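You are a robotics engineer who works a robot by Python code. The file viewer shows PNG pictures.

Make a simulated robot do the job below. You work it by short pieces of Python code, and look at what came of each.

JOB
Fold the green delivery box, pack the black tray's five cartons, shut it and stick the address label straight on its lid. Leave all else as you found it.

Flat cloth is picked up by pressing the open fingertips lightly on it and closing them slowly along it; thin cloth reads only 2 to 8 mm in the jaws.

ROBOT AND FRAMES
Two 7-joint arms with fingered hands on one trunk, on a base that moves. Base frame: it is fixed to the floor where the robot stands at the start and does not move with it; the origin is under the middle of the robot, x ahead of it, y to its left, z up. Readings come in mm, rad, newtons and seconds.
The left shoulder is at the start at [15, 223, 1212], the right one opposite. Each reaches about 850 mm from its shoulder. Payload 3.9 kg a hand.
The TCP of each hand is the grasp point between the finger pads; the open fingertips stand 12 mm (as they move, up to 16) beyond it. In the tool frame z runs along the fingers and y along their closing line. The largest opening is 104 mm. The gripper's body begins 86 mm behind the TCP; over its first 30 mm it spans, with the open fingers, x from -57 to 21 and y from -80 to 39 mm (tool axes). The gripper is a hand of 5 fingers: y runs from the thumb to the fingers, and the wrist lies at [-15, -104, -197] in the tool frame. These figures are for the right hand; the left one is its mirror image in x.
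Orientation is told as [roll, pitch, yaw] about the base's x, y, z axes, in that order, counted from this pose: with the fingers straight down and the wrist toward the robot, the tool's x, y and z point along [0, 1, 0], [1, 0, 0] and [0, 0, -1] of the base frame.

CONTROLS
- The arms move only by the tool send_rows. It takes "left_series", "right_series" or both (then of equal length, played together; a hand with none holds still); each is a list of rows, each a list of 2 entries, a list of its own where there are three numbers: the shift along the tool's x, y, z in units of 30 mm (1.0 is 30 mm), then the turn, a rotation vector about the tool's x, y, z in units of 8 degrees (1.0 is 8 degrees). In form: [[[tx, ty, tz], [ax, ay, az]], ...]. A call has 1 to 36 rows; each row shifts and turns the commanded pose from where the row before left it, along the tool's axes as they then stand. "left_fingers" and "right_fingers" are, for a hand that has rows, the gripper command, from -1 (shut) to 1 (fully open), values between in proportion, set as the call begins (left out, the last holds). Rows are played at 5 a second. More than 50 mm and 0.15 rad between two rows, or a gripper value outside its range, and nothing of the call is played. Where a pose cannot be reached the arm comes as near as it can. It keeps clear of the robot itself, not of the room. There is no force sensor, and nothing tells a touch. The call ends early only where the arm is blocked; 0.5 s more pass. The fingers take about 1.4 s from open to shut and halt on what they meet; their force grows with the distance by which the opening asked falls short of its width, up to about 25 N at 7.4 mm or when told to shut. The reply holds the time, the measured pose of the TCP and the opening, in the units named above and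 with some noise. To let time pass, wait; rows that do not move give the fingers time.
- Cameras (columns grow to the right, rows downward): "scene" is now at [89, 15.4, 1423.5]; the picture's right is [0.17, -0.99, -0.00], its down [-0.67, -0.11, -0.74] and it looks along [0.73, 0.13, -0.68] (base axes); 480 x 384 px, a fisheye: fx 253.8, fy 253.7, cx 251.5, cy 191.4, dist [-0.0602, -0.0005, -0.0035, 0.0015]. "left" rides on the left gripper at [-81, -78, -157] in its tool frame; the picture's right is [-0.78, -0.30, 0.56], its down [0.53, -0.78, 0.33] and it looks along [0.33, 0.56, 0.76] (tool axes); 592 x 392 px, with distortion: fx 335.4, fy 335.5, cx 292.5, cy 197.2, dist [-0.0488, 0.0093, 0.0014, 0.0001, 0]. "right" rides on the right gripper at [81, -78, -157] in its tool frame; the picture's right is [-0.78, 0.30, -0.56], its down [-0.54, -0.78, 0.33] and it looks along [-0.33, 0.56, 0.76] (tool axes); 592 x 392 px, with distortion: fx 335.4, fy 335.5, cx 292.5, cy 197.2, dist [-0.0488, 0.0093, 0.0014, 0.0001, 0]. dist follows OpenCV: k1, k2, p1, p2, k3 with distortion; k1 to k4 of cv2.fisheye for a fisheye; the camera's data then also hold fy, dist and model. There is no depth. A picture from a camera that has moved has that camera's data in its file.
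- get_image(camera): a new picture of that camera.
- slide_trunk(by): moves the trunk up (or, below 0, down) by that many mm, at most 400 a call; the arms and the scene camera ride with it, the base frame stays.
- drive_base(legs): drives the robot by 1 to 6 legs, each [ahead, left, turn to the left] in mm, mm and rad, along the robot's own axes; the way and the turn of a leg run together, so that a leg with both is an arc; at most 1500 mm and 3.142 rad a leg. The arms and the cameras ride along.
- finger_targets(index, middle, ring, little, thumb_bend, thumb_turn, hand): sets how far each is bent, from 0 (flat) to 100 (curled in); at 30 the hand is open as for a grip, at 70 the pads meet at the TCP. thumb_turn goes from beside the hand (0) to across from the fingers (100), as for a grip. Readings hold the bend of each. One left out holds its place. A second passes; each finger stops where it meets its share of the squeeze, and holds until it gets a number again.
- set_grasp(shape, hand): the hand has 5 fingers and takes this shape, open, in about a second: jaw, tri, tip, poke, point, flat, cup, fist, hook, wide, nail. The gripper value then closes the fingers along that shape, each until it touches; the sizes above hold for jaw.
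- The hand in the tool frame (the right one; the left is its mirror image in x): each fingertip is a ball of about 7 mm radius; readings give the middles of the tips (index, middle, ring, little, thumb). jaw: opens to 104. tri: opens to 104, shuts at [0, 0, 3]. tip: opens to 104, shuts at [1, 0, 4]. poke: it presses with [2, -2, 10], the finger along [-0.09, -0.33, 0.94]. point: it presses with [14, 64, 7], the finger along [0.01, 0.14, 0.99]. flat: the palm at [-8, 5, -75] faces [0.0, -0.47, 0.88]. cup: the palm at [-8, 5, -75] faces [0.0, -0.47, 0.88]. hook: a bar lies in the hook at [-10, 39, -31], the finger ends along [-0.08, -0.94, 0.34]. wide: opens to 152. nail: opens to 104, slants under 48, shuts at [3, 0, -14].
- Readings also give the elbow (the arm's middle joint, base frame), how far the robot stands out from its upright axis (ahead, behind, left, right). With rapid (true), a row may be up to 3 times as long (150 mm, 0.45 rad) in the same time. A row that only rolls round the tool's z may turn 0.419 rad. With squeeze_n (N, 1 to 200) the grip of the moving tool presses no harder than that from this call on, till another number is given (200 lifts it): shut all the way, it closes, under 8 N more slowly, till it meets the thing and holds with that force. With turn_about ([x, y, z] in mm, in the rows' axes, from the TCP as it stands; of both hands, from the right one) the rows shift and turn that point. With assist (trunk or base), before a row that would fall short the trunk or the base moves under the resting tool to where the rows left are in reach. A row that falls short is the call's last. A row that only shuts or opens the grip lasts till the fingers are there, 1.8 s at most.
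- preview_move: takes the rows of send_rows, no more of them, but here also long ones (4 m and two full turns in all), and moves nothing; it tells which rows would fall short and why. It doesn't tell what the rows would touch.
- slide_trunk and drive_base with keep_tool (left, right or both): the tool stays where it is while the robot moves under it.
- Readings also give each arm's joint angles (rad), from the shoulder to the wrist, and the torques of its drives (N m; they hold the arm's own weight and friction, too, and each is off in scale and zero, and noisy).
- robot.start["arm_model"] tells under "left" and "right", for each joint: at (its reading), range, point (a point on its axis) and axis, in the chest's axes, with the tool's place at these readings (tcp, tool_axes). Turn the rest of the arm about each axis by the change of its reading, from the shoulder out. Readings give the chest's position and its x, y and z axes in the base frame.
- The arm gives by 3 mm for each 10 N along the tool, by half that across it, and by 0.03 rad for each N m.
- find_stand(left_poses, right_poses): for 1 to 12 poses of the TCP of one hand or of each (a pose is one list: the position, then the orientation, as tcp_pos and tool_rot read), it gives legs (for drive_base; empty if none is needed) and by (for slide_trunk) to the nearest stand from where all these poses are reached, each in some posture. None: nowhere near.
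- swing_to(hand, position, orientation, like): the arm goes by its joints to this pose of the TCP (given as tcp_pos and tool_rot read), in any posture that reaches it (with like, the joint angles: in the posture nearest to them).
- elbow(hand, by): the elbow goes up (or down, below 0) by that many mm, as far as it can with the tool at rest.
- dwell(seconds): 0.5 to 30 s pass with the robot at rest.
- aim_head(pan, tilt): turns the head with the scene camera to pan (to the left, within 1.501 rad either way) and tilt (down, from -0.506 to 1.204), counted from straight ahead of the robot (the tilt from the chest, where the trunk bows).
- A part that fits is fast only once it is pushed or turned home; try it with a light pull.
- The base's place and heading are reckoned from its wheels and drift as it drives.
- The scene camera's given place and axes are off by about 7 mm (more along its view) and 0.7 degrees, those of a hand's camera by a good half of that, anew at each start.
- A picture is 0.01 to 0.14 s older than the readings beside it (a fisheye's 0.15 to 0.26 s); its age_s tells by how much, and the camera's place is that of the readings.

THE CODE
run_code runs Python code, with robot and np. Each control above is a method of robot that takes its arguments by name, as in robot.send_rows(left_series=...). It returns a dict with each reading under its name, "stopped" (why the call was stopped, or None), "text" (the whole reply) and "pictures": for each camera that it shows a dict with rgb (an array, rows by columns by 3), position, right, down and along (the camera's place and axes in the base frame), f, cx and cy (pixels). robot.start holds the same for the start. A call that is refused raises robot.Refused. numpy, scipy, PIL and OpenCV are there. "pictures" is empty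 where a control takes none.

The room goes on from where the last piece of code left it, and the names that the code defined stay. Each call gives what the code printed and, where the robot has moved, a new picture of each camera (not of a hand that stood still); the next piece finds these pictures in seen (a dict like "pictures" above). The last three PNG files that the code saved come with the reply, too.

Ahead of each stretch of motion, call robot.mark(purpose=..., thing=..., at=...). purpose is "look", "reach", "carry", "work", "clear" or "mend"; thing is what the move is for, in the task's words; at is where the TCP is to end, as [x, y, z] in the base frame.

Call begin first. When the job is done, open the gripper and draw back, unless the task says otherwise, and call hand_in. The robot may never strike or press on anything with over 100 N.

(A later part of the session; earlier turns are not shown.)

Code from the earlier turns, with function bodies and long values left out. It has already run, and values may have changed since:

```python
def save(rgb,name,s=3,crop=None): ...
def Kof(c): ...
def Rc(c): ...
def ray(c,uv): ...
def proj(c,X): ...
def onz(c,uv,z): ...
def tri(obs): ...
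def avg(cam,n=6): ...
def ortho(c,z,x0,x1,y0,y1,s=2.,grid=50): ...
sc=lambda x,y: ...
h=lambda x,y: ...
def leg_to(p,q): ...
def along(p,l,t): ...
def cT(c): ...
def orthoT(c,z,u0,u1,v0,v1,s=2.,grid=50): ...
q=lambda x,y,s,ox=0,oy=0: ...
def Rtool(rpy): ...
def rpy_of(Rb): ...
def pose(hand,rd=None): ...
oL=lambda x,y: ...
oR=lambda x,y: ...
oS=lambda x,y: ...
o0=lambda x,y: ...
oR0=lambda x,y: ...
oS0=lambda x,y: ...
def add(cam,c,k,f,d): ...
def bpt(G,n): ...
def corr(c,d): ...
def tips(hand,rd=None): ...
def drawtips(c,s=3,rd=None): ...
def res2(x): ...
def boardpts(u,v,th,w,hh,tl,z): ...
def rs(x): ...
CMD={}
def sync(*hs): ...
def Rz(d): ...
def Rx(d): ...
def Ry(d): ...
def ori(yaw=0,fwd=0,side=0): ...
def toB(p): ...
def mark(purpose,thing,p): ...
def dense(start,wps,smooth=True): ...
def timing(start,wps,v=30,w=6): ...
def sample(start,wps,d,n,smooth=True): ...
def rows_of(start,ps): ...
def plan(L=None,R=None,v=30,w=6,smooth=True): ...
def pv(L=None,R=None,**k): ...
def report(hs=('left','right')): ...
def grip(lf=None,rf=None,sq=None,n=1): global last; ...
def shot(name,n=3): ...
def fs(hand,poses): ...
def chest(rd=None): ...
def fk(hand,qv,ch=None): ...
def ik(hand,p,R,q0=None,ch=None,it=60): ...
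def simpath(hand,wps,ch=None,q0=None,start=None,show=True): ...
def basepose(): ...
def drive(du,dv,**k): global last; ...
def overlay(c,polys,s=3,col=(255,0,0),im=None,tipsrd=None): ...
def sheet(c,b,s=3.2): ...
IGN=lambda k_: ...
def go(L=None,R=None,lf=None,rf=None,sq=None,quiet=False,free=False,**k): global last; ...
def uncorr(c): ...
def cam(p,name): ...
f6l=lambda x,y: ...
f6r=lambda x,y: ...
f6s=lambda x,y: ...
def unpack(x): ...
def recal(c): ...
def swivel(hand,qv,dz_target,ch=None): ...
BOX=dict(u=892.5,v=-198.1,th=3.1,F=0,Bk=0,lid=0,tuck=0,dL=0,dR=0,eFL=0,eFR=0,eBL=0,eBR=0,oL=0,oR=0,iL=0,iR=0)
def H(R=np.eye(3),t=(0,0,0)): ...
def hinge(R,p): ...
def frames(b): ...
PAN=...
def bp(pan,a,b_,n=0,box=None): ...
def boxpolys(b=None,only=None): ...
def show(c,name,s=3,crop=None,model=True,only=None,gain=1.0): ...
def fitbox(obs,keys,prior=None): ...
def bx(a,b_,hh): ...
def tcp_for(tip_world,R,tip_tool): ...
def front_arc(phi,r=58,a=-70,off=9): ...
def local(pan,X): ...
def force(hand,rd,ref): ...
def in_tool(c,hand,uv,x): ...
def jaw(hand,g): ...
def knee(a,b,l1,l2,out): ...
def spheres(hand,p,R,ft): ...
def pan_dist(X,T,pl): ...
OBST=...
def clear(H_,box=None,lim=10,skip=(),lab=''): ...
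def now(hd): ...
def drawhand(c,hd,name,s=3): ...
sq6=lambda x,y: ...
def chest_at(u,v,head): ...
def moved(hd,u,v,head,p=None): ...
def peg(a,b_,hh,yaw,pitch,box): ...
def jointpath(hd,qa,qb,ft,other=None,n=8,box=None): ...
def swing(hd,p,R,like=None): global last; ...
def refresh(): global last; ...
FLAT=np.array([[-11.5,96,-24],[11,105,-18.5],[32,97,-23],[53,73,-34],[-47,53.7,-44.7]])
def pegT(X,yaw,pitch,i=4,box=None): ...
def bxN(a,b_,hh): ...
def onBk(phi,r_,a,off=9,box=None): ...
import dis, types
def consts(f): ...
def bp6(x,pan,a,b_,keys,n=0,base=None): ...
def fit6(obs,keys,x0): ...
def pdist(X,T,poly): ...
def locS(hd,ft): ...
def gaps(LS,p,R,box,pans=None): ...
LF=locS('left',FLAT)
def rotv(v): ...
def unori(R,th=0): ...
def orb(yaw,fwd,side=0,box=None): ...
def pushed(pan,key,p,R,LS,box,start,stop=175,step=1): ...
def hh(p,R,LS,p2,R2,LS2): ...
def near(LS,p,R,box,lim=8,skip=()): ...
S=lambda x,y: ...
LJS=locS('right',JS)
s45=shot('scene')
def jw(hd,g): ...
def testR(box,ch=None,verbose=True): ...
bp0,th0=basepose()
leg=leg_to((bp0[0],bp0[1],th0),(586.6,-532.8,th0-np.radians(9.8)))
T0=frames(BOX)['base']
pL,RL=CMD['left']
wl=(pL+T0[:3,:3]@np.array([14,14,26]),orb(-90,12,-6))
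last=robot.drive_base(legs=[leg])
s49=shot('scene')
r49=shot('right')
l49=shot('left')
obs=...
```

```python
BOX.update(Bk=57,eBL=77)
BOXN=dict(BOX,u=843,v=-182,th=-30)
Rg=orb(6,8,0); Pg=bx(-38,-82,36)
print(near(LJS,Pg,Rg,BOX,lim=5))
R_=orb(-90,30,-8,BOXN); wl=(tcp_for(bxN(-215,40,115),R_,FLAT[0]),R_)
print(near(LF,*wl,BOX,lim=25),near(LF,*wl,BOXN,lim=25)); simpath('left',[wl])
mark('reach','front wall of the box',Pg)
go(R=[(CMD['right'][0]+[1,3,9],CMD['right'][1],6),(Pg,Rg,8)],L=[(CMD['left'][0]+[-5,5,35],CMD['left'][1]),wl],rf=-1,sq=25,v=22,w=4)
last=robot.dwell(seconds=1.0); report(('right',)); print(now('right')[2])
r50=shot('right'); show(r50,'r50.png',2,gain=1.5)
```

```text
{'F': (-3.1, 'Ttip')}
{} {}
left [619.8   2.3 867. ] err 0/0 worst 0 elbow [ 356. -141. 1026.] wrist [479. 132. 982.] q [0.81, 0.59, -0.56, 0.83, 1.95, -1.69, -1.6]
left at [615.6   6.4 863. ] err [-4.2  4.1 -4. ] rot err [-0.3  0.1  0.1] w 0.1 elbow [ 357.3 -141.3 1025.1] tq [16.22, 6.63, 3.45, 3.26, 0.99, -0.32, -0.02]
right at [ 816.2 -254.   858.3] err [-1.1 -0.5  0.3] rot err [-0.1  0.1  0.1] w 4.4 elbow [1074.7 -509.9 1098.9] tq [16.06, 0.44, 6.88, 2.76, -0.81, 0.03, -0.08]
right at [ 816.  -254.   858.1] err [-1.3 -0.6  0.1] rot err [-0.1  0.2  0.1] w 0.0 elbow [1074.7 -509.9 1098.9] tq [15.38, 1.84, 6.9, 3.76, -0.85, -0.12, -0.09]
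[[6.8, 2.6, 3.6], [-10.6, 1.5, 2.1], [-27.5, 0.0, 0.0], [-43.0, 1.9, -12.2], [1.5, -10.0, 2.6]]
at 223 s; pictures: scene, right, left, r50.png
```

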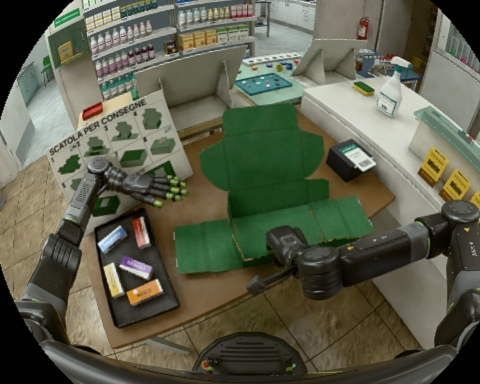

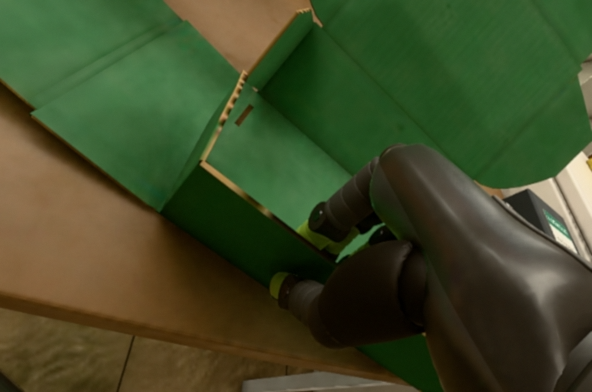

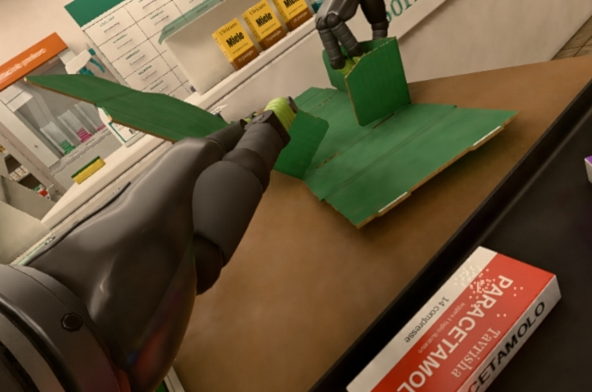

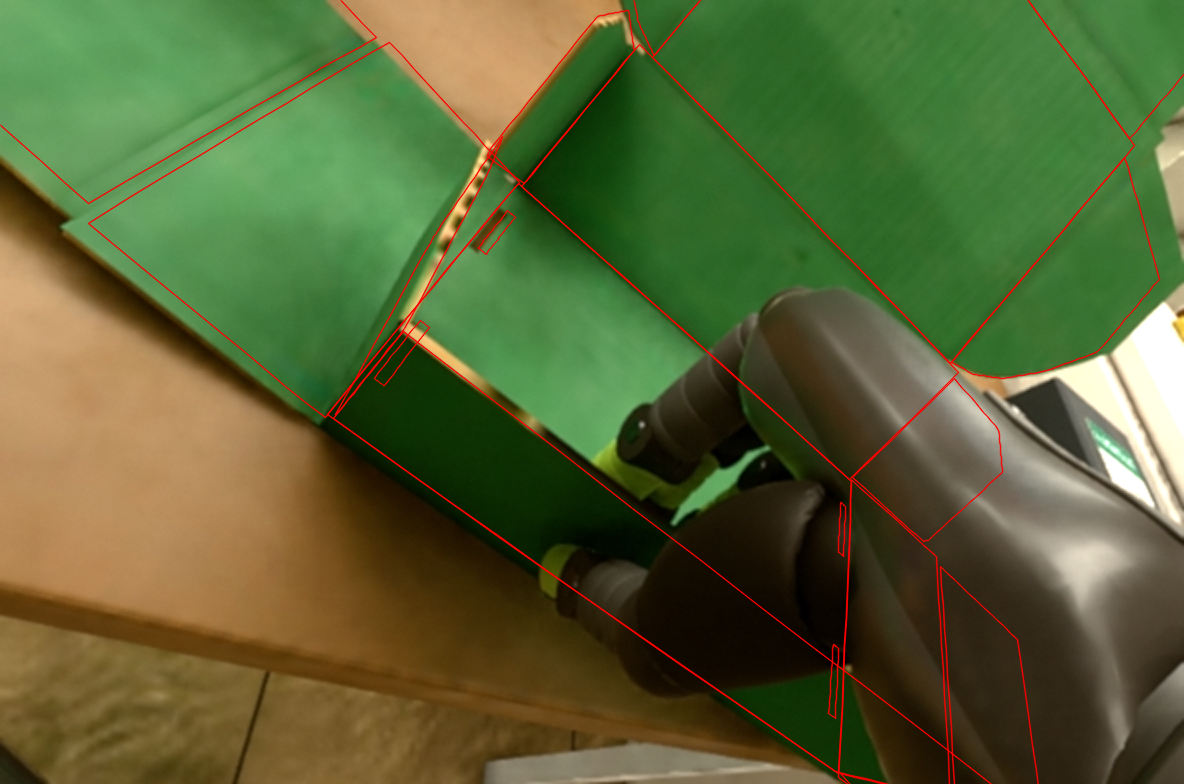

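```python
e1=np.array([757-345,127-85,0.]); Ls=np.linalg.norm(e1); e1/=Ls; nb=np.array([-e1[1],e1[0],0]); e2=nb*0.5+np.array([0,0,0.866])
TST=np.eye(4); TST[:3,0]=e1; TST[:3,1]=e2; TST[:3,2]=np.cross(e1,e2); TST[:3,3]=[345,85,820]
PST=[(0,0),(Ls,0),(Ls,304),(0,304)]
def near(LS,p,R,box,lim=8,skip=()):
    g=gaps(LS,p,R,box); X=LS[0]@R.T+p
    o={k:v[:2] for k,v in g.items() if v[0]<lim and k not in skip}
    for k,(lo,hi) in OBST.items():
        d=np.linalg.norm(np.maximum(np.maximum(np.array(lo)-X,X-np.array(hi)),0),axis=1)-LS[1]
        if d.min()<lim: o[k]=(round(float(d.min())),str(LS[2][d.argmin()]))
    d=pdist(X,TST,PST)[0]-LS[1]
    if d.min()<max(lim,40): o['STAND']=(round(float(d.min())),str(LS[2][d.argmin()]))
    return o
print(near(LF,*pose('left'),BOX))
s50=shot('scene'); print([np.round(onz(s_,h(480,436),820.5)) for s_ in (s49,s50)])
R_=orb(-86,33,-9,BOXN); wl=(tcp_for(bxN(-165,22,118),R_,FLAT[0]),R_); print(near(LF,*wl,BOX,lim=15),near(LF,*wl,BOXN,lim=15))
Pn=bxN(-38,-75,37)
mark('carry','green delivery box',Pn)
go(R=[(Pg+[0,0,1],Rg,2),(Pn+[0,0,1],orb(5,0,0,BOXN),7),(Pn+[0,0,-3],orb(6,-3,0,BOXN),2)],L=[wl],v=12,w=2.5)
s51=shot('scene'); r51=shot('right'); l51=shot('left')
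BOX.update(BOXN,F=88)
show(s51,'s51.png',5,crop=(120,90,380,310),gain=1.3); show(r51,'r51.png',2,gain=1.5); show(l51,'l51.png',2,gain=1.3)
```

```text
{'STAND': (-9, 'wrist')}
[array([[752., 139., 820.]]), array([[753., 139., 820.]])]
{'STAND': (37, 'wrist')} {'STAND': (37, 'wrist')}
left at [653.6 -42.3 864.2] err [-1.   2.1 -2.1] rot err [ 0.  -0.  -0.2] w 0.1 elbow [ 335.3 -168.7  993.7] tq [13.81, 6.78, 4.48, 3.87, 1.05, -0.04, 0.04]
right at [ 771.7 -228.5  857.7] err [-0.9 -0.5  1.7] rot err [ 0.5  0.3 -0.2] w 0.0 elbow [1025.8 -440.2 1082. ] tq [14.79, -0.1, 5.89, 2.64, -0.27, 0.0, -0.03]
at 226 s; pictures: scene, right, left, s51.png, r51.png, l51.png
```

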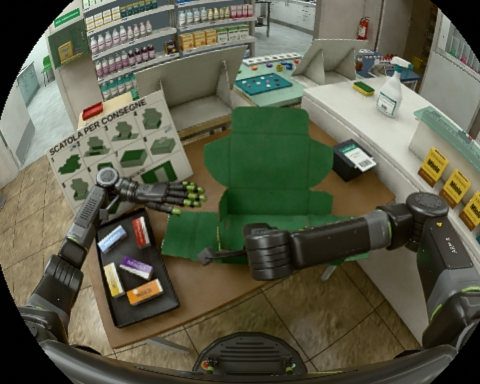

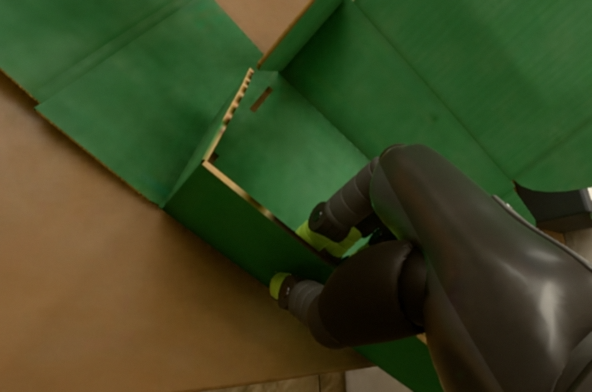

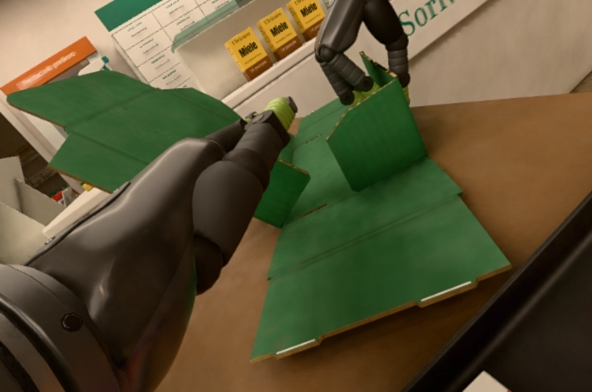

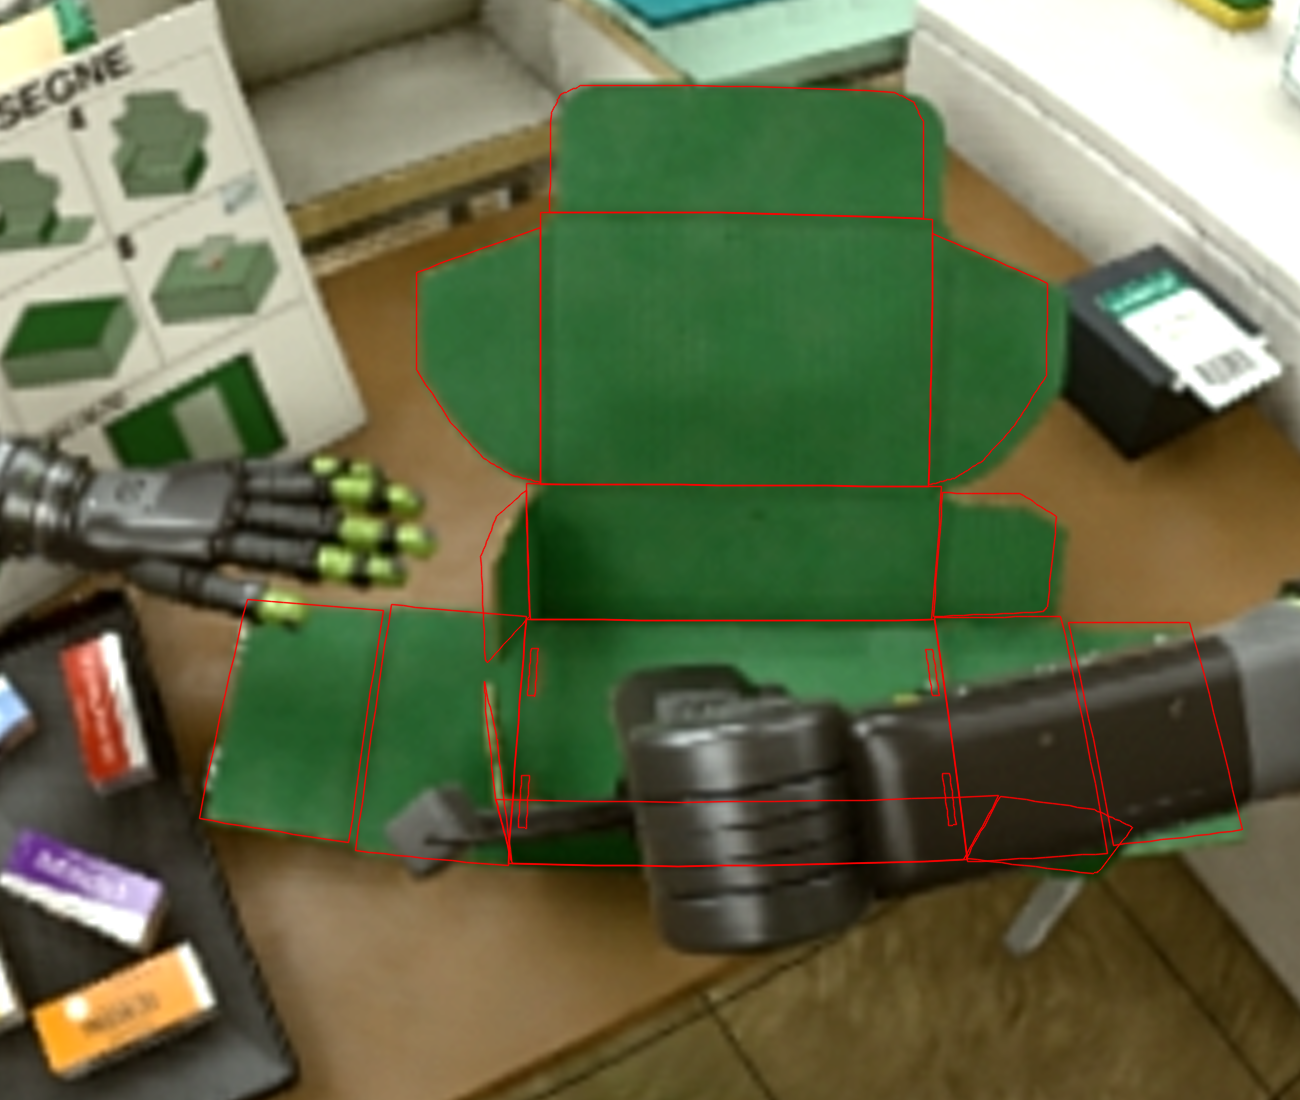

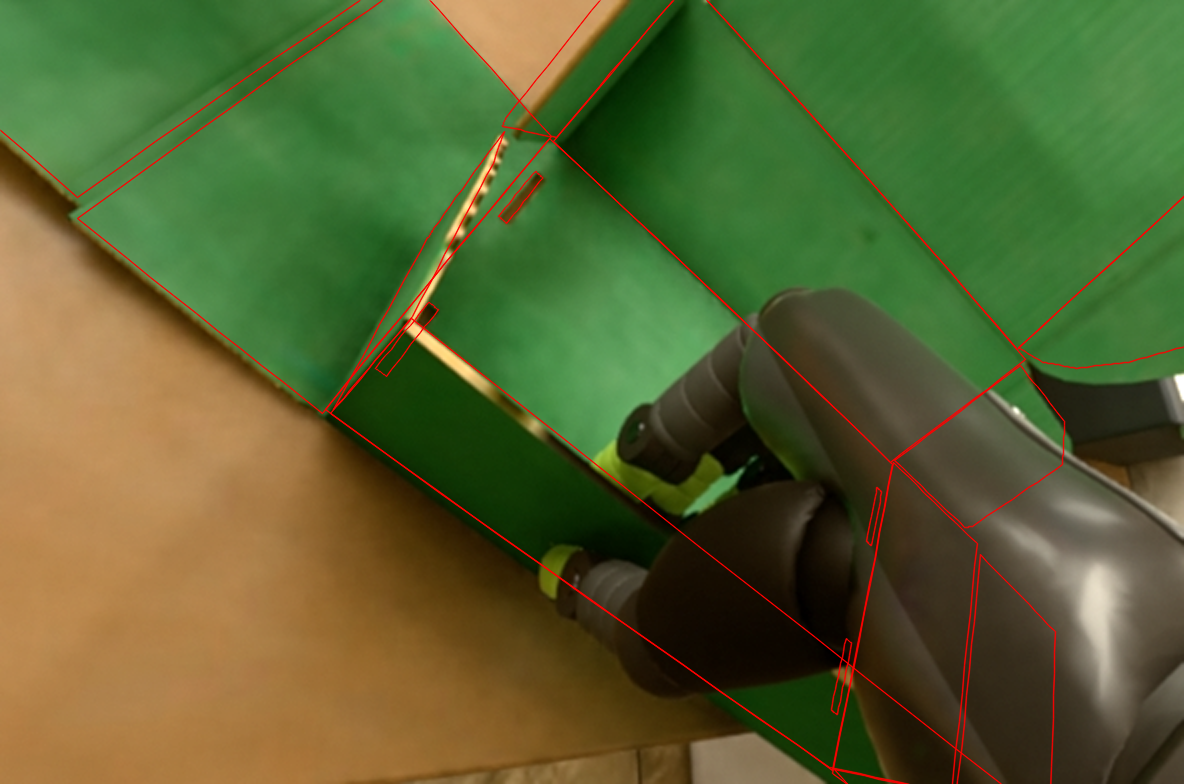

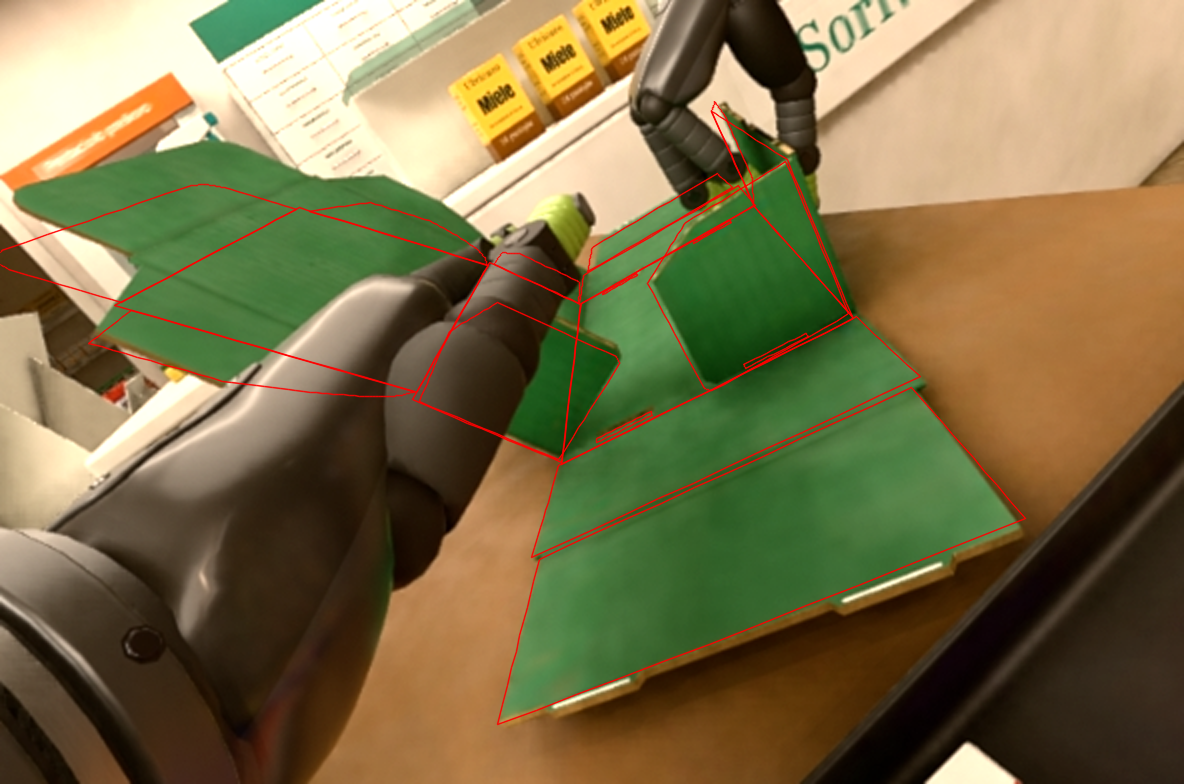

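```python
TST[:3,3]=[342,95,820]
obs=[(r51,'F',-114.5,-152,q(406,322,2)),(r51,'F',-114.5,-76,q(330,418,2)),(r51,'oL',-194,-77.4,q(71,214,2)),(r51,'lid',106.8,155,q(1029,364,2)),(r51,'eFL',-186.5,-136.5,q(504,138,2)),(r51,'base',-111,56,q(541,176,2)),(r51,'base',-111,25,q(503,219,2)),(r51,'eBL',-186.5,81,q(516,134,2)),(r51,'lid',-106.8,155,q(708,0,2)),
(l51,'base',-115,77,q(559,457,2)),(l51,'F',-114.5,-76,q(855,314,2)),(l51,'eBL',-186.5,81,q(621,355,2)),(l51,'eFL',-186.5,-81,q(706,384,2)),(l51,'eFL',-186.5,-136.5,q(654,284,2)),(l51,'F',-114.5,-152,q(793,155,2)),(l51,'iL',-278,70.5,q(502,720,2)),(l51,'iL',-278,-70.5,q(1021,530,2)),(l51,'lid',-106.8,299,q(133,262,2)),
(s51,'lid',-106.8,155,S(548,480)),(s51,'lid',106.8,299,S(945,222)),(s51,'lid',-106.8,299,S(556,215))]
fitbox(obs,['u','v','th','F','Bk','lid','oL','iL','eFL','eBL'])
def flatS(hd,ft=None):
    ft=np.array(ft if ft is not None else FLAT,float); sg=1 if hd=='left' else -1
    base=locS(hd,FLAT*[sg,1,1]); keep=np.isin(base[2],['palm','flange','wrist','cam'])
    P=[base[0][keep]];Rr=[base[1][keep]];N=[base[2][keep]]
    for n,m,t,r0 in zip('IMRLT',[(-12,28,-79),(9,30,-82),(28,29,-81),(46,24,-79),(-3,-26,-90)],ft,[10,10,10,10,15]):
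        m=np.array(m)*[sg,1,1]; k=np.linspace(0,1,22)
        P.append(m+k[:,None]*(t-m)); Rr.append(r0+(7.3+(n=='T')*.7-r0)*k); N.append(np.array([n+('p' if x<.5 else 'd' if x<1 else 'tip') for x in k]))
    return np.vstack(P),np.concatenate(Rr),np.concatenate(N)
ftL=np.array(last['left_fingertips']); print(ftL)
LF2=flatS('left',ftL)
Rh=orb(-92,38,0); pr=pose('right')
def holdpose(Bk,pen):
    b=dict(BOX,Bk=Bk,F=89.5)
    p=tcp_for(bx(-111,-46+82*np.cos(np.radians(Bk)),120),Rh,ftL[4])
    while gaps(LF2,p,Rh,b,['eBL'])['eBL'][0]>-pen: p=p-[0,0,0.5]
    return p,b
WH=[]
for Bk,pen in [(BOX['Bk'],0),(BOX['Bk']+2,2.5),(69,2.5),(76,2.5),(83,2.5),(90,2.5)]:
    p,b=holdpose(Bk,pen); WH.append((p,Rh))
    print(round(Bk),np.round(local('base',p+Rh@ftL[4])),near(LF2,p,Rh,b,lim=10),hh(p,Rh,LF2,pr[0],pr[1],LJS))
simpath('left',WH)
```

```text
{'u': 842.2, 'v': -185.5, 'th': -31.0, 'F': 87.9, 'Bk': 58.3, 'lid': -1.8, 'oL': 8.7, 'iL': -4.0, 'eFL': 80.3, 'eBL': 79.9} res [-0.1  0.3 -1.7 -0.7  2.9  0.2 -3.6 -0.7  0.3 -1.  -0.2  1.3  0.1  2.1 -2.   0.6  0.1  1.9  1.6  1.2 -0.1  0.5  0.6 -2.4 -0.1  0.7 -2.2 -1.8 -1.3  1.  -1.4
  1.9  0.7 -0.7  0.5  0.3 -0.6  1.3  1.   2.1 -2.2  1.2]
[[-11.2  94.2 -21.5]
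 [ 10.9 102.6 -14.8]
 [ 33.3  96.6 -24.4]
 [ 54.4  76.5 -35.9]
 [-40.   56.8 -47.2]]
58 [-111.   -3.   90.] {'eBL': (-0.3, 'Mp')} (53, 'Itip', 'Ip')
60 [-111.   -5.   86.] {'eBL': (-2.9, 'Rp')} (51, 'Itip', 'Ip')
69 [-111.  -17.   84.] {'eBL': (-2.8, 'Lp'), 'eFL': (5.3, 'Td')} (40, 'Itip', 'Ip')
76 [-111.  -26.   83.] {'eBL': (-2.6, 'Lp'), 'eFL': (-0.2, 'Td')} (31, 'Itip', 'Ip')
83 [-111.  -36.   81.] {'eBL': (-2.5, 'Lp'), 'eFL': (-5.9, 'Td')} (22, 'Itip', 'Ip')
90 [-111.  -46.   78.] {'eBL': (-2.7, 'Lp'), 'eFL': (-8.4, 'Td')} (14, 'Itip', 'Ip')
left [754.2 -88.8 839.3] err 0/0 worst 0 elbow [ 390. -189.  967.] wrist [591.  35. 930.] q [0.61, 0.41, -0.55, 1.11, 1.92, -1.36, -1.59]
left [752.9 -90.9 835.8] err 0/0 worst 0 elbow [ 389. -191.  965.] wrist [590.  33. 927.] q [0.6, 0.41, -0.54, 1.11, 1.92, -1.36, -1.59]
left [ 747.1 -100.5  833.8] err 0/0 worst 0 elbow [ 379. -197.  961.] wrist [584.  23. 925.] q [0.56, 0.43, -0.54, 1.17, 1.93, -1.35, -1.58]
left [ 742.2 -108.7  832.8] err 0/0 worst 0 elbow [ 370. -202.  958.] wrist [579.  15. 924.] q [0.53, 0.44, -0.54, 1.21, 1.93, -1.33, -1.57]
left [ 737.1 -117.1  830.8] err 0/0 worst 0 elbow [ 362. -207.  955.] wrist [574.   6. 922.] q [0.5, 0.46, -0.53, 1.26, 1.93, -1.32, -1.56]
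left [ 732.  -125.7  827.3] err 0/0 worst 0 elbow [ 354. -213.  952.] wrist [569.  -2. 918.] q [0.47, 0.47, -0.53, 1.29, 1.93, -1.31, -1.56]
at 226 s; pictures: none, as the robot has not moved
```

```python
Rh=orb(-92,38,-3.2)
def holdpose(Bk,pen,db=0):
    b=dict(BOX,Bk=Bk,F=89.5)
    p=tcp_for(bx(-108,-46+db+82*np.cos(np.radians(Bk)),120),Rh,ftL[4])
    while gaps(LF2,p,Rh,b,['eBL'])['eBL'][0]>-pen: p=p-[0,0,0.25]
    return p,b
WH=[]
for Bk,pen,db in [(58.5,-10,2),(58.5,1,2),(62,3,0),(69,3,0),(76,3,-1),(83,3,-1),(90,3,-2)]:
    p,b=holdpose(Bk,pen,db); WH.append((p,Rh))
    print(round(Bk),np.round(local('base',p+Rh@ftL[4])),near(LF2,p,Rh,b,lim=6),hh(p,Rh,LF2,pr[0],pr[1],LJS))
mark('work','hold the front and back walls upright by their left ears',WH[-1][0])
go(L=[WH[0]+(18,)]+[w+(5,) for w in WH[1:]],w=3)
print(np.round(np.array(last['left_fingertips'])-ftL,1))
s52=shot('scene'); r52=shot('right'); l52=shot('left')
BOX.update(Bk=89,F=89,lid=-3)
show(s52,'s52.png',5,crop=(120,90,380,310),gain=1.3); show(r52,'r52.png',2,gain=1.5); show(l52,'l52.png',2,gain=1.3)
```

```text
58 [-108.   -1.  102.] {} (51, 'Itip', 'Ip')
58 [-108.   -1.   91.] {'eBL': (-1.2, 'Rp')} (53, 'Itip', 'Ip')
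62 [-108.   -8.   89.] {'eBL': (-3.1, 'Rp')} (47, 'Itip', 'Ip')
69 [-108.  -17.   88.] {'eBL': (-3.1, 'Lp')} (38, 'Itip', 'Ip')
76 [-108.  -27.   87.] {'eBL': (-3.1, 'Lp'), 'eFL': (2.4, 'Td')} (28, 'Itip', 'Ip')
83 [-108.  -37.   84.] {'eBL': (-3.1, 'Lp'), 'eFL': (-3.6, 'Td')} (18, 'Itip', 'Ip')
90 [-108.  -48.   81.] {'eBL': (-3.0, 'Lp'), 'eFL': (-6.3, 'Td')} (8, 'Itip', 'Ip')
left at [ 732.4 -130.1  833. ] err [-0.8  1.9  3.6] rot err [-0.8  0.3  0.4] w 0.1 elbow [ 355.3 -206.9  951.5] tq [8.67, 5.25, 1.34, 3.31, -0.19, -0.86, -0.24]
[[ 0.   0.   0. ]
 [-0.7  0.3  0.2]
 [ 0.   0.   0. ]
 [ 0.5 -1.5  0.3]
 [ 1.2  1.2 -0.9]]
at 231 s; pictures: scene, left, s52.png, r52.png, l52.png
```

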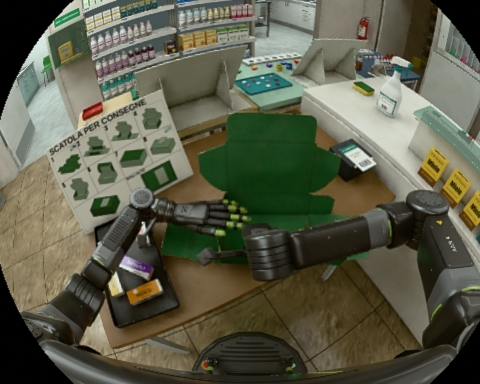

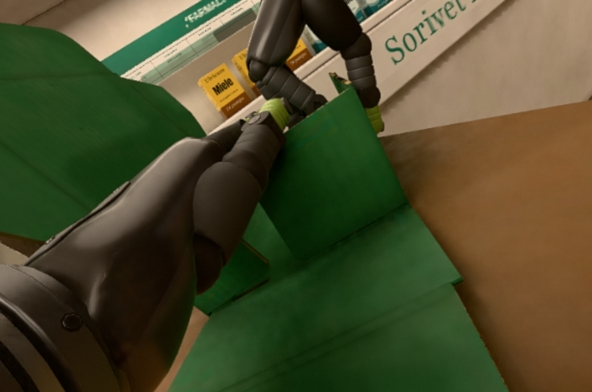

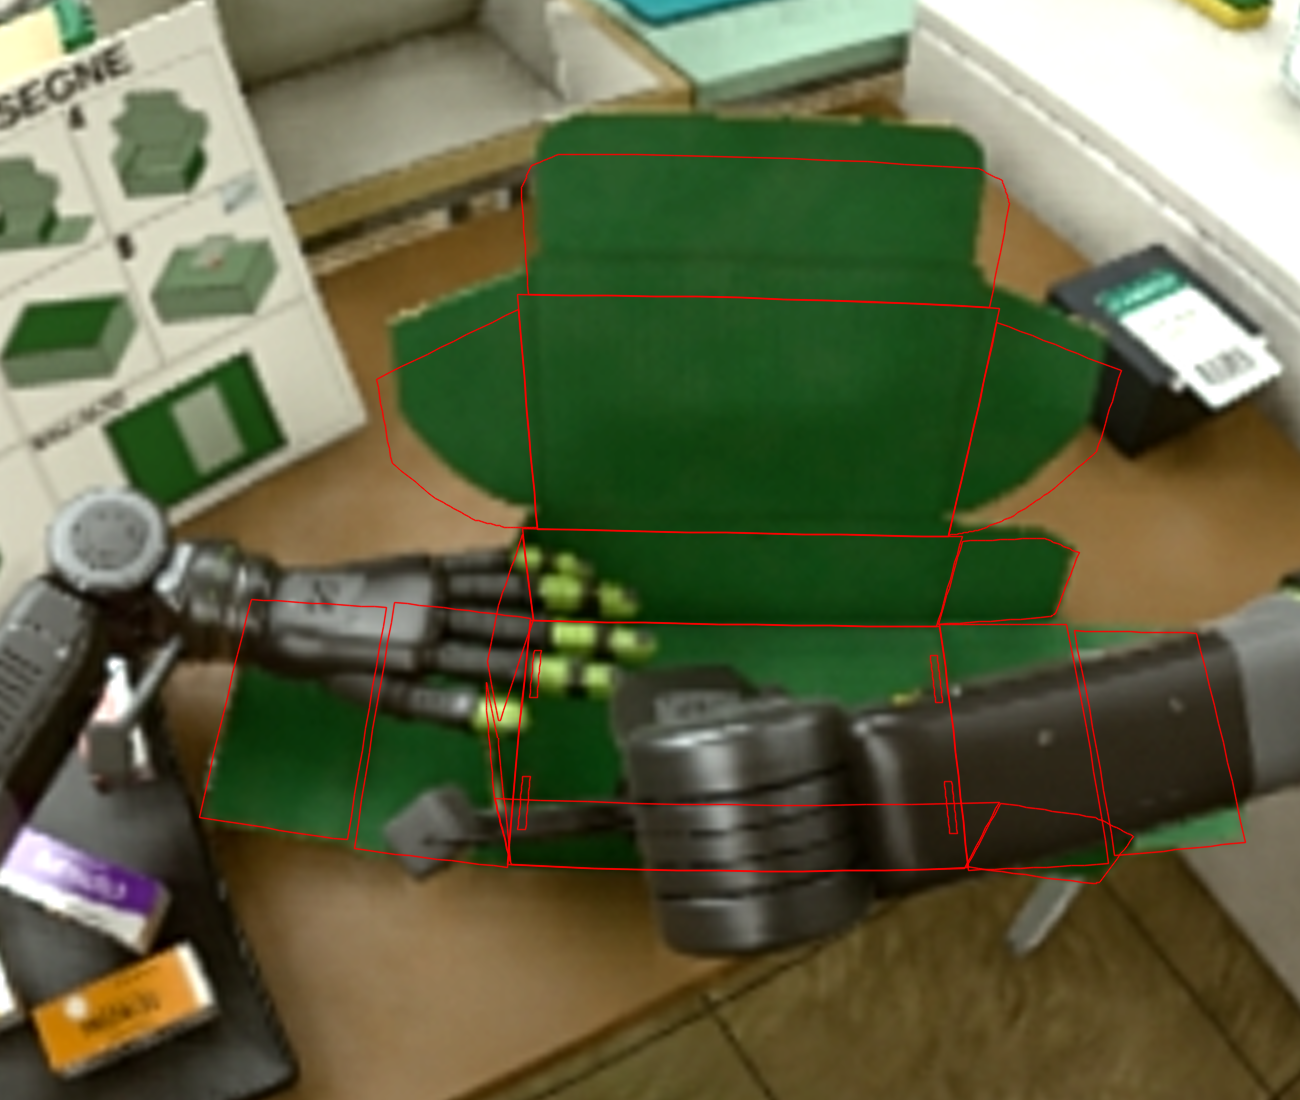

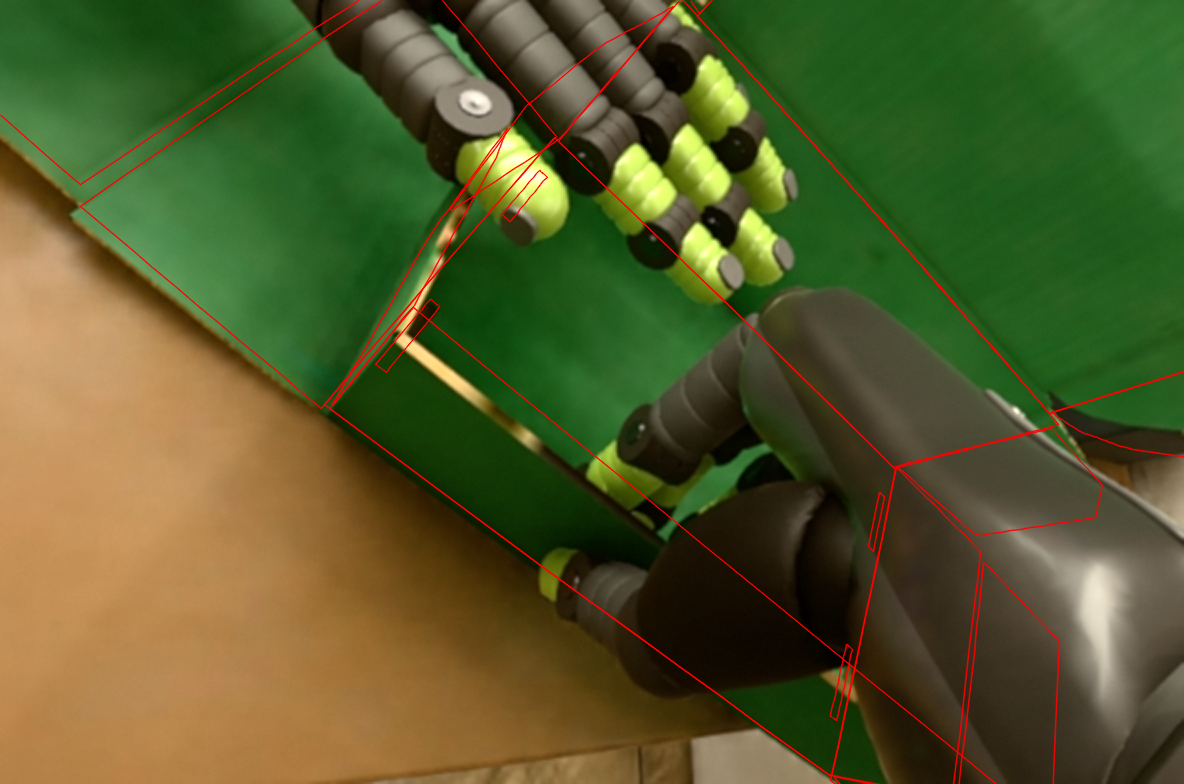

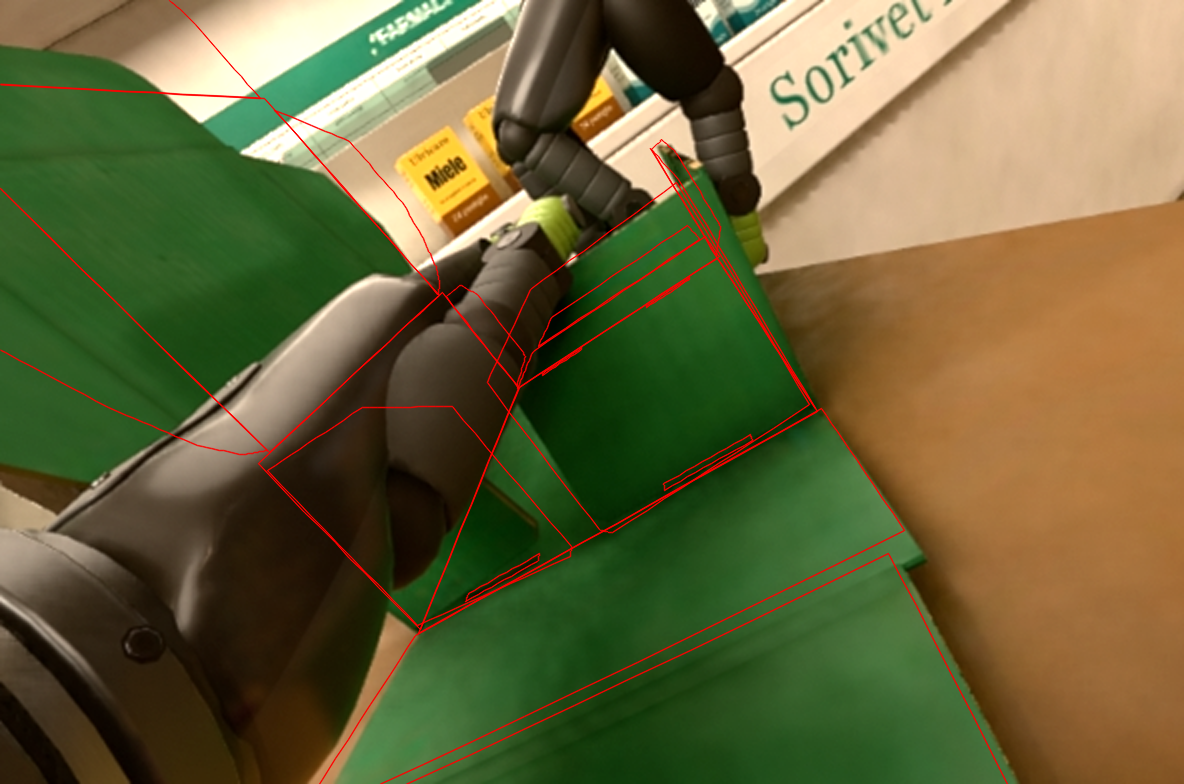

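```python
obs=[(r52,'F',-114.5,-152,q(399,337,2)),(r52,'F',-114.5,-76,q(330,416,2)),(r52,'oL',-194,-77.4,q(72,215,2)),(r52,'lid',106.8,155,q(1051,392,2)),
(l52,'base',-115,77,q(418,626,2)),(l52,'F',-114.5,-76,q(819,408,2)),(l52,'eBL',-186.5,81,q(538,528,2)),(l52,'eFL',-186.5,-81,q(592,516,2)),(l52,'F',-114.5,-152,q(697,165,2)),(l52,'oL',-194,-77.4,q(922,556,2)),
(s52,'lid',-106.8,155,S(536,505)),(s52,'lid',106.8,155,S(946,514)),(s52,'lid',106.8,299,S(980,266)),(s52,'lid',-106.8,299,S(533,258))]
fitbox(obs,['u','v','th','F','Bk','lid','oL','eFL','eBL'])
pl=pose('left'); print(gaps(flatS('left',last['left_fingertips']),*pl,BOX,['eBL','eFL','lid','dL']))
X=LF2[0]@pl[1].T+pl[0]; T=frames(BOX)
for n in 'IMRLT':
    m=np.array([k[0]==n and k!='palm' for k in LF2[2]])
    for e in('eBL','eFL'):
        d,L_=pdist(X[m],T[e],PAN[e]); d=d-LF2[1][m]; i=d.argmin()
        if d[i]<10: print(n,e,round(d[i],1),np.round(L_[i]))
show(l52,'l52.png',2,gain=1.6)
```

```text
{'u': 842.3, 'v': -186.8, 'th': -31.1, 'F': 84.7, 'Bk': 78.5, 'lid': -4.4, 'oL': 4.0, 'eFL': 79.0, 'eBL': 76.0} res [-1.5 -2.8 -0.4 -2.1  3.6  2.3 -2.1  0.5  0.8  1.2 -1.  -1.2 -0.3 -0.1  0.9 -0.2  1.7 -0.1  0.6 -1.4  1.   1.2 -0.   1.   0.4  0.4 -0.5 -0.7]
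{'eBL': (-7.7, 'Lp', 1), 'eFL': (-4.7, 'Td', -3), 'lid': (35.2, 'Ltip', 43), 'dL': (32.9, 'Lp', 38)}
I eFL 9.1 [-184. -160.    2.]
R eBL 3.8 [-183.  154.    3.]
L eBL -7.1 [-162.  153.    2.]
T eFL -5.5 [-160. -155.    0.]
at 231 s; pictures: l52.png
```

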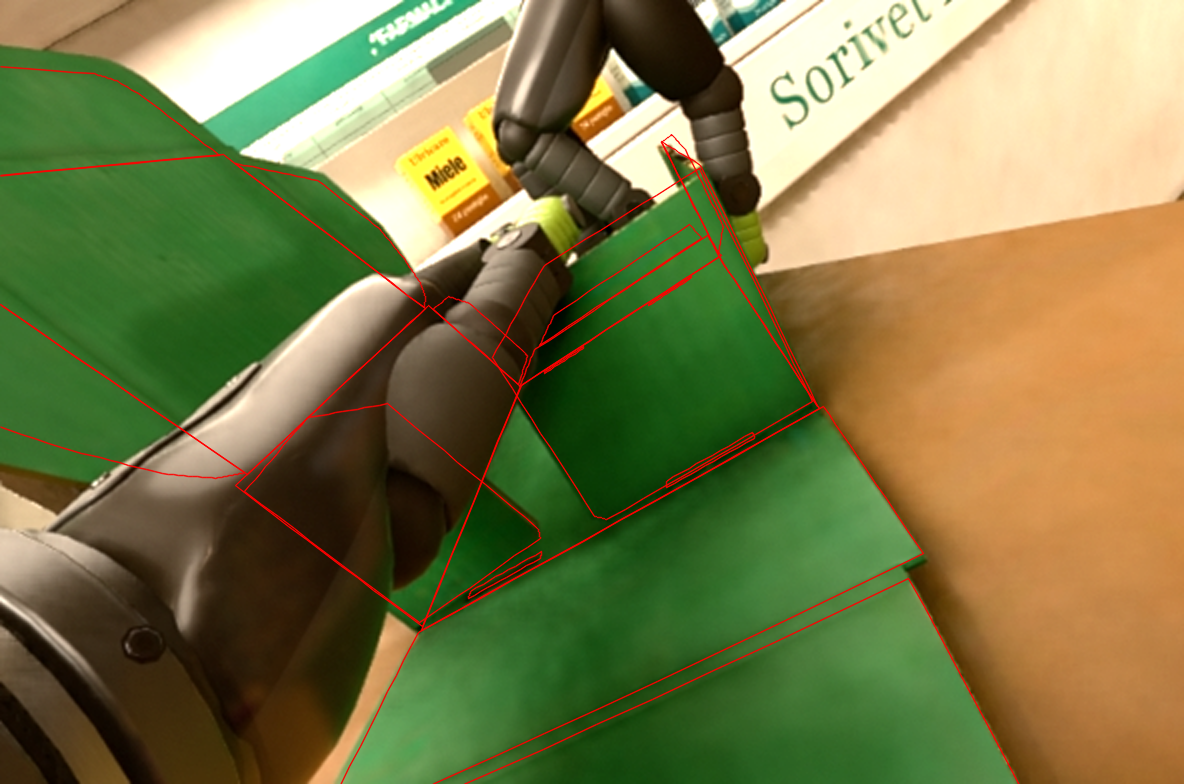

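```python
T0=frames(BOX)['base']; Rb=T0[:3,:3]
pc,Rc=CMD['left']
cL=bp('eBL',-162,153,2)  # little finger contact
cl=Rc.T@(cL+[0,0,-3.6]-pc)
print(np.round(local('base',cL)),[np.round(local('base',t)) for t in tips('left')],[np.round(local('base',t)) for t in tips('right')])
def about(R_,X): return (X-R_@cl,R_)
c0=pc+Rc@cl
WD=[about(orb(-92,38,-8),c0+Rb@[0,-1,0.5]),about(orb(-92,38,-11),c0+Rb@[0,-9,-3]),about(orb(-92,38,-12),c0+Rb@[0,-18,-8]),about(orb(-92,38,-3.5),c0+Rb@[0,-17,-8.5])]
for w in WD:
    print(hh(*w,LF2,pr[0],pr[1],LJS),[np.round(local('base',w[0]+w[1]@t)) for t in ftL[[0,3,4]]])
```

```text
[-124.   46.   85.] [array([-63., -19.,  87.]), array([-51.,   2.,  85.]), array([-61.,  26.,  88.]), array([-83.,  49.,  82.]), array([-110.,  -43.,   87.])] [array([-46., -73.,  32.]), array([-29., -74.,  35.]), array([-11., -73.,  35.]), array([  3., -67.,  48.]), array([-38., -86.,  34.])]
(6, 'Itip', 'Ip') [array([-65., -25.,  88.]), array([-80.,  42.,  81.]), array([-114.,  -49.,   88.])]
(1, 'Itip', 'Ip') [array([-67., -35.,  87.]), array([-80.,  33.,  77.]), array([-117.,  -57.,   88.])]
(0, 'Itip', 'Ip') [array([-68., -44.,  83.]), array([-80.,  23.,  72.]), array([-118.,  -65.,   84.])]
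(-4, 'Itip', 'Ip') [array([-62., -39.,  75.]), array([-80.,  28.,  72.]), array([-109.,  -64.,   73.])]
at 231 s; pictures: none, as the robot has not moved
```

```python
Rr=orb(7,-6,22); Pr=CMD['right'][0]+Rb@[1,2,1]
for w in WD: print(hh(*w,LF2,Pr,Rr,LJS))
print(near(LJS,Pr,Rr,dict(BOX,F=90),lim=3)); simpath('right',[(Pr,Rr)])
mark('work','hold the front and back walls upright by their left ears',WD[2][0])
go(L=[WD[0]+(2,),WD[1]+(3.5,),WD[2]+(4,)],R=[(Pr,Rr)],w=4)
s53=shot('scene'); r53=shot('right'); l53=shot('left')
BOX.update(Bk=89,F=89)
show(s53,'s53.png',5,crop=(120,90,380,310),gain=1.3); show(r53,'r53.png',2,gain=1.5); show(l53,'l53.png',2,gain=1.5)
```

```text
(19, 'Itip', 'Ip')
(14, 'Mtip', 'Ip')
(8, 'Mtip', 'Ip')
(9, 'Mtip', 'Ip')
{'F': (-6.8, 'Ttip')}
right [ 774.5 -226.8  857. ] err 0/0 worst 0 elbow [1065. -515. 1074.] wrist [ 820. -340. 1044.] q [1.07, 0.65, -1.61, 2.15, 0.48, -1.14, 1.72]
left at [ 714.2 -149.8  829. ] err [-0.2  1.7  0.4] rot err [ 0.2 -0.2  0.2] w 0.1 elbow [ 362.9 -206.7  954.8] tq [11.58, 5.51, 3.47, 3.75, 0.66, -0.21, 0.07]
right at [ 773.3 -225.9  857.7] err [-1.2  0.8  0.7] rot err [-0.1 -0.3  0. ] w 0.0 elbow [1064.7 -512.9 1072. ] tq [14.9, 1.29, 7.19, 3.18, -0.72, 0.23, 0.21]
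Traceback (most recent call last):
  File "code134", line 7, in <module>
    s53=shot('scene'); r53=shot('right'); l53=shot('left')
  File "code16", line 80, in shot
    c=cam(avg(name,n),name); c['rd']={k:v for k,v in last.items() if k not in('pictures','text')}; LOG.append(c); return c
  File "code27", line 7, in cam
    raw=cT(p); d=corr(raw,CAL[name]); d['name']=name; d['raw']=raw; return d
                 ~~~~^^^^^^^^^^^^^^^
  File "code12", line 28, in corr
    R=Rc(c); e=dict(c); e['position']=c['position']+R.T@d[:3]
TypeError: 'numpy.ndarray' object is not callable
at 233 s; pictures: scene, right, left
```

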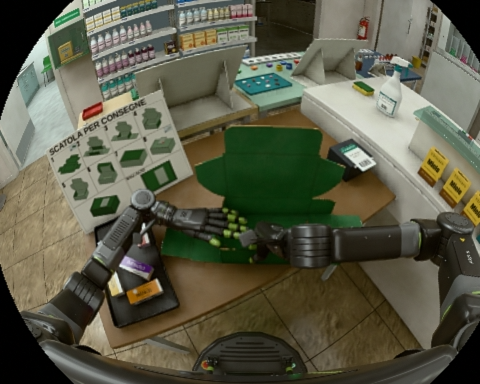

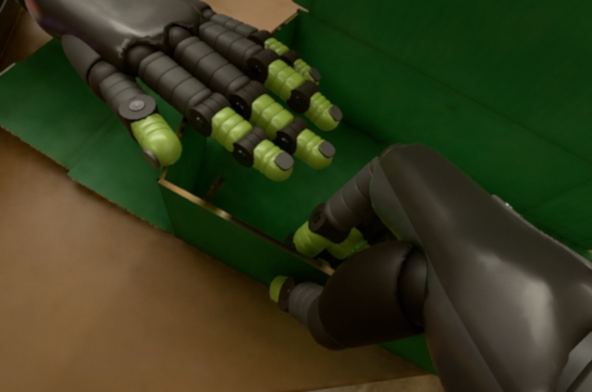

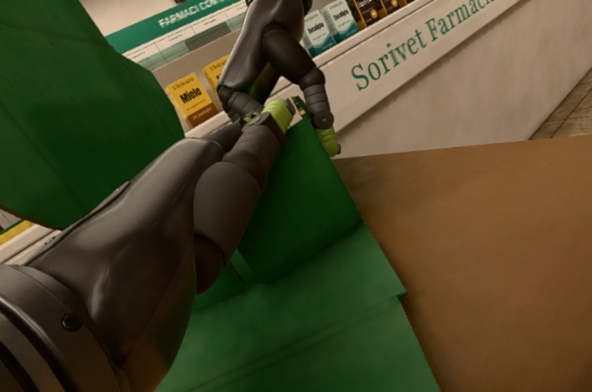

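```python
def Rc(c): return np.array([c['right'],c['down'],c['along']])
used={}
def names(co):
    s=set(co.co_names)
    for c in co.co_consts:
        if isinstance(c,types.CodeType): s|=names(c)
    return s
for n,f in list(globals().items()):
    if isinstance(f,types.FunctionType) and f.__globals__ is globals():
        for g in names(f.__code__):
            if g in globals() and not callable(globals()[g]) and not isinstance(globals()[g],types.ModuleType): used.setdefault(g,[]).append(n)
print({k:(type(globals()[k]).__name__,v[:4]) for k,v in used.items()})
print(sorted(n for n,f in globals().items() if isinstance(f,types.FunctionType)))
s53=shot('scene'); r53=shot('right'); l53=shot('left')
BOX.update(Bk=89,F=89)
show(s53,'s53.png',5,crop=(120,90,380,310),gain=1.3); show(r53,'r53.png',2,gain=1.6); show(l53,'l53.png',2,gain=1.6)
```

```text
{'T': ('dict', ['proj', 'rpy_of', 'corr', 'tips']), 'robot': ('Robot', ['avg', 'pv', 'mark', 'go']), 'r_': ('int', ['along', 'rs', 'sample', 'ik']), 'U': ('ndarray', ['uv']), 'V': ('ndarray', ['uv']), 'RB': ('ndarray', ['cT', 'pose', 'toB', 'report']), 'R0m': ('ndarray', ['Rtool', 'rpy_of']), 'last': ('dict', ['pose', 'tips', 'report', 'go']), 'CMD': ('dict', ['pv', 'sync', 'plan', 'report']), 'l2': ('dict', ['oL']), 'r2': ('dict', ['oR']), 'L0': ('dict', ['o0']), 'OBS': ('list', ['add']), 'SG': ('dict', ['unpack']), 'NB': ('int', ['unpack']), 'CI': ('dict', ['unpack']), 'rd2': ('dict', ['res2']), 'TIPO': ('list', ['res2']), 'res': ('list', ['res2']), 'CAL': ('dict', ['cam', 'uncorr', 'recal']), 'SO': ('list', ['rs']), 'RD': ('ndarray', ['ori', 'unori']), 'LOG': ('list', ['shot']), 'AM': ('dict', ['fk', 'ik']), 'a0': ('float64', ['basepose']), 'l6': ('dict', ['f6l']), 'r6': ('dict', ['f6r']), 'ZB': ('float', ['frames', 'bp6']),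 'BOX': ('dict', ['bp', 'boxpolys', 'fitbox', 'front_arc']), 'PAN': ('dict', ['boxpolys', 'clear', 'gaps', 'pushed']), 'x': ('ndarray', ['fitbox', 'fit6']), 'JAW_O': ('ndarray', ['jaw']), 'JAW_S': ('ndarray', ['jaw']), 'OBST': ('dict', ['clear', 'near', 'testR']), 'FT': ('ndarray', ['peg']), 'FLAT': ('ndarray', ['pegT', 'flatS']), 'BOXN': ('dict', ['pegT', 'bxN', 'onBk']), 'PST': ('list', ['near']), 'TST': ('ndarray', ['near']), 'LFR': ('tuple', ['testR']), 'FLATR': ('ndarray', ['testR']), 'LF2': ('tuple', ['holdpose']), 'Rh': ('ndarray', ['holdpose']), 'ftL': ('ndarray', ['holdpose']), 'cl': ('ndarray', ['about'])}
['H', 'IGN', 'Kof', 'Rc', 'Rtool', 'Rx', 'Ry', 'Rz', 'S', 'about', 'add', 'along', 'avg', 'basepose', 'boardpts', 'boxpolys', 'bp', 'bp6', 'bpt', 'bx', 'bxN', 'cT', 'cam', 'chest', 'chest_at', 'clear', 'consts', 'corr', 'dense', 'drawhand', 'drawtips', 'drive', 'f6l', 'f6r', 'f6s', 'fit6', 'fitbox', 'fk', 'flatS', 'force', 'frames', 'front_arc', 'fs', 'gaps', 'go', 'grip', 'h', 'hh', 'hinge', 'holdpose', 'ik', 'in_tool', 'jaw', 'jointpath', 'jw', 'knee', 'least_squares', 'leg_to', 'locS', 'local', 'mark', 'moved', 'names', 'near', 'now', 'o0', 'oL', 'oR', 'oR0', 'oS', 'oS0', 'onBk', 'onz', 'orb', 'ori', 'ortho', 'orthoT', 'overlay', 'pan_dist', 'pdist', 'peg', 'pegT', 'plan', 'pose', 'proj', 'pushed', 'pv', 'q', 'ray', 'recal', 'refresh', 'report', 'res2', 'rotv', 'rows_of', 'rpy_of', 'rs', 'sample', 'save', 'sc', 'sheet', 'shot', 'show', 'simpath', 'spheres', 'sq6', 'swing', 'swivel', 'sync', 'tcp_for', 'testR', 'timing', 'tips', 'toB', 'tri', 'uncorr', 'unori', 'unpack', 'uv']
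at 233 s; pictures: s53.png, r53.png, l53.png
```

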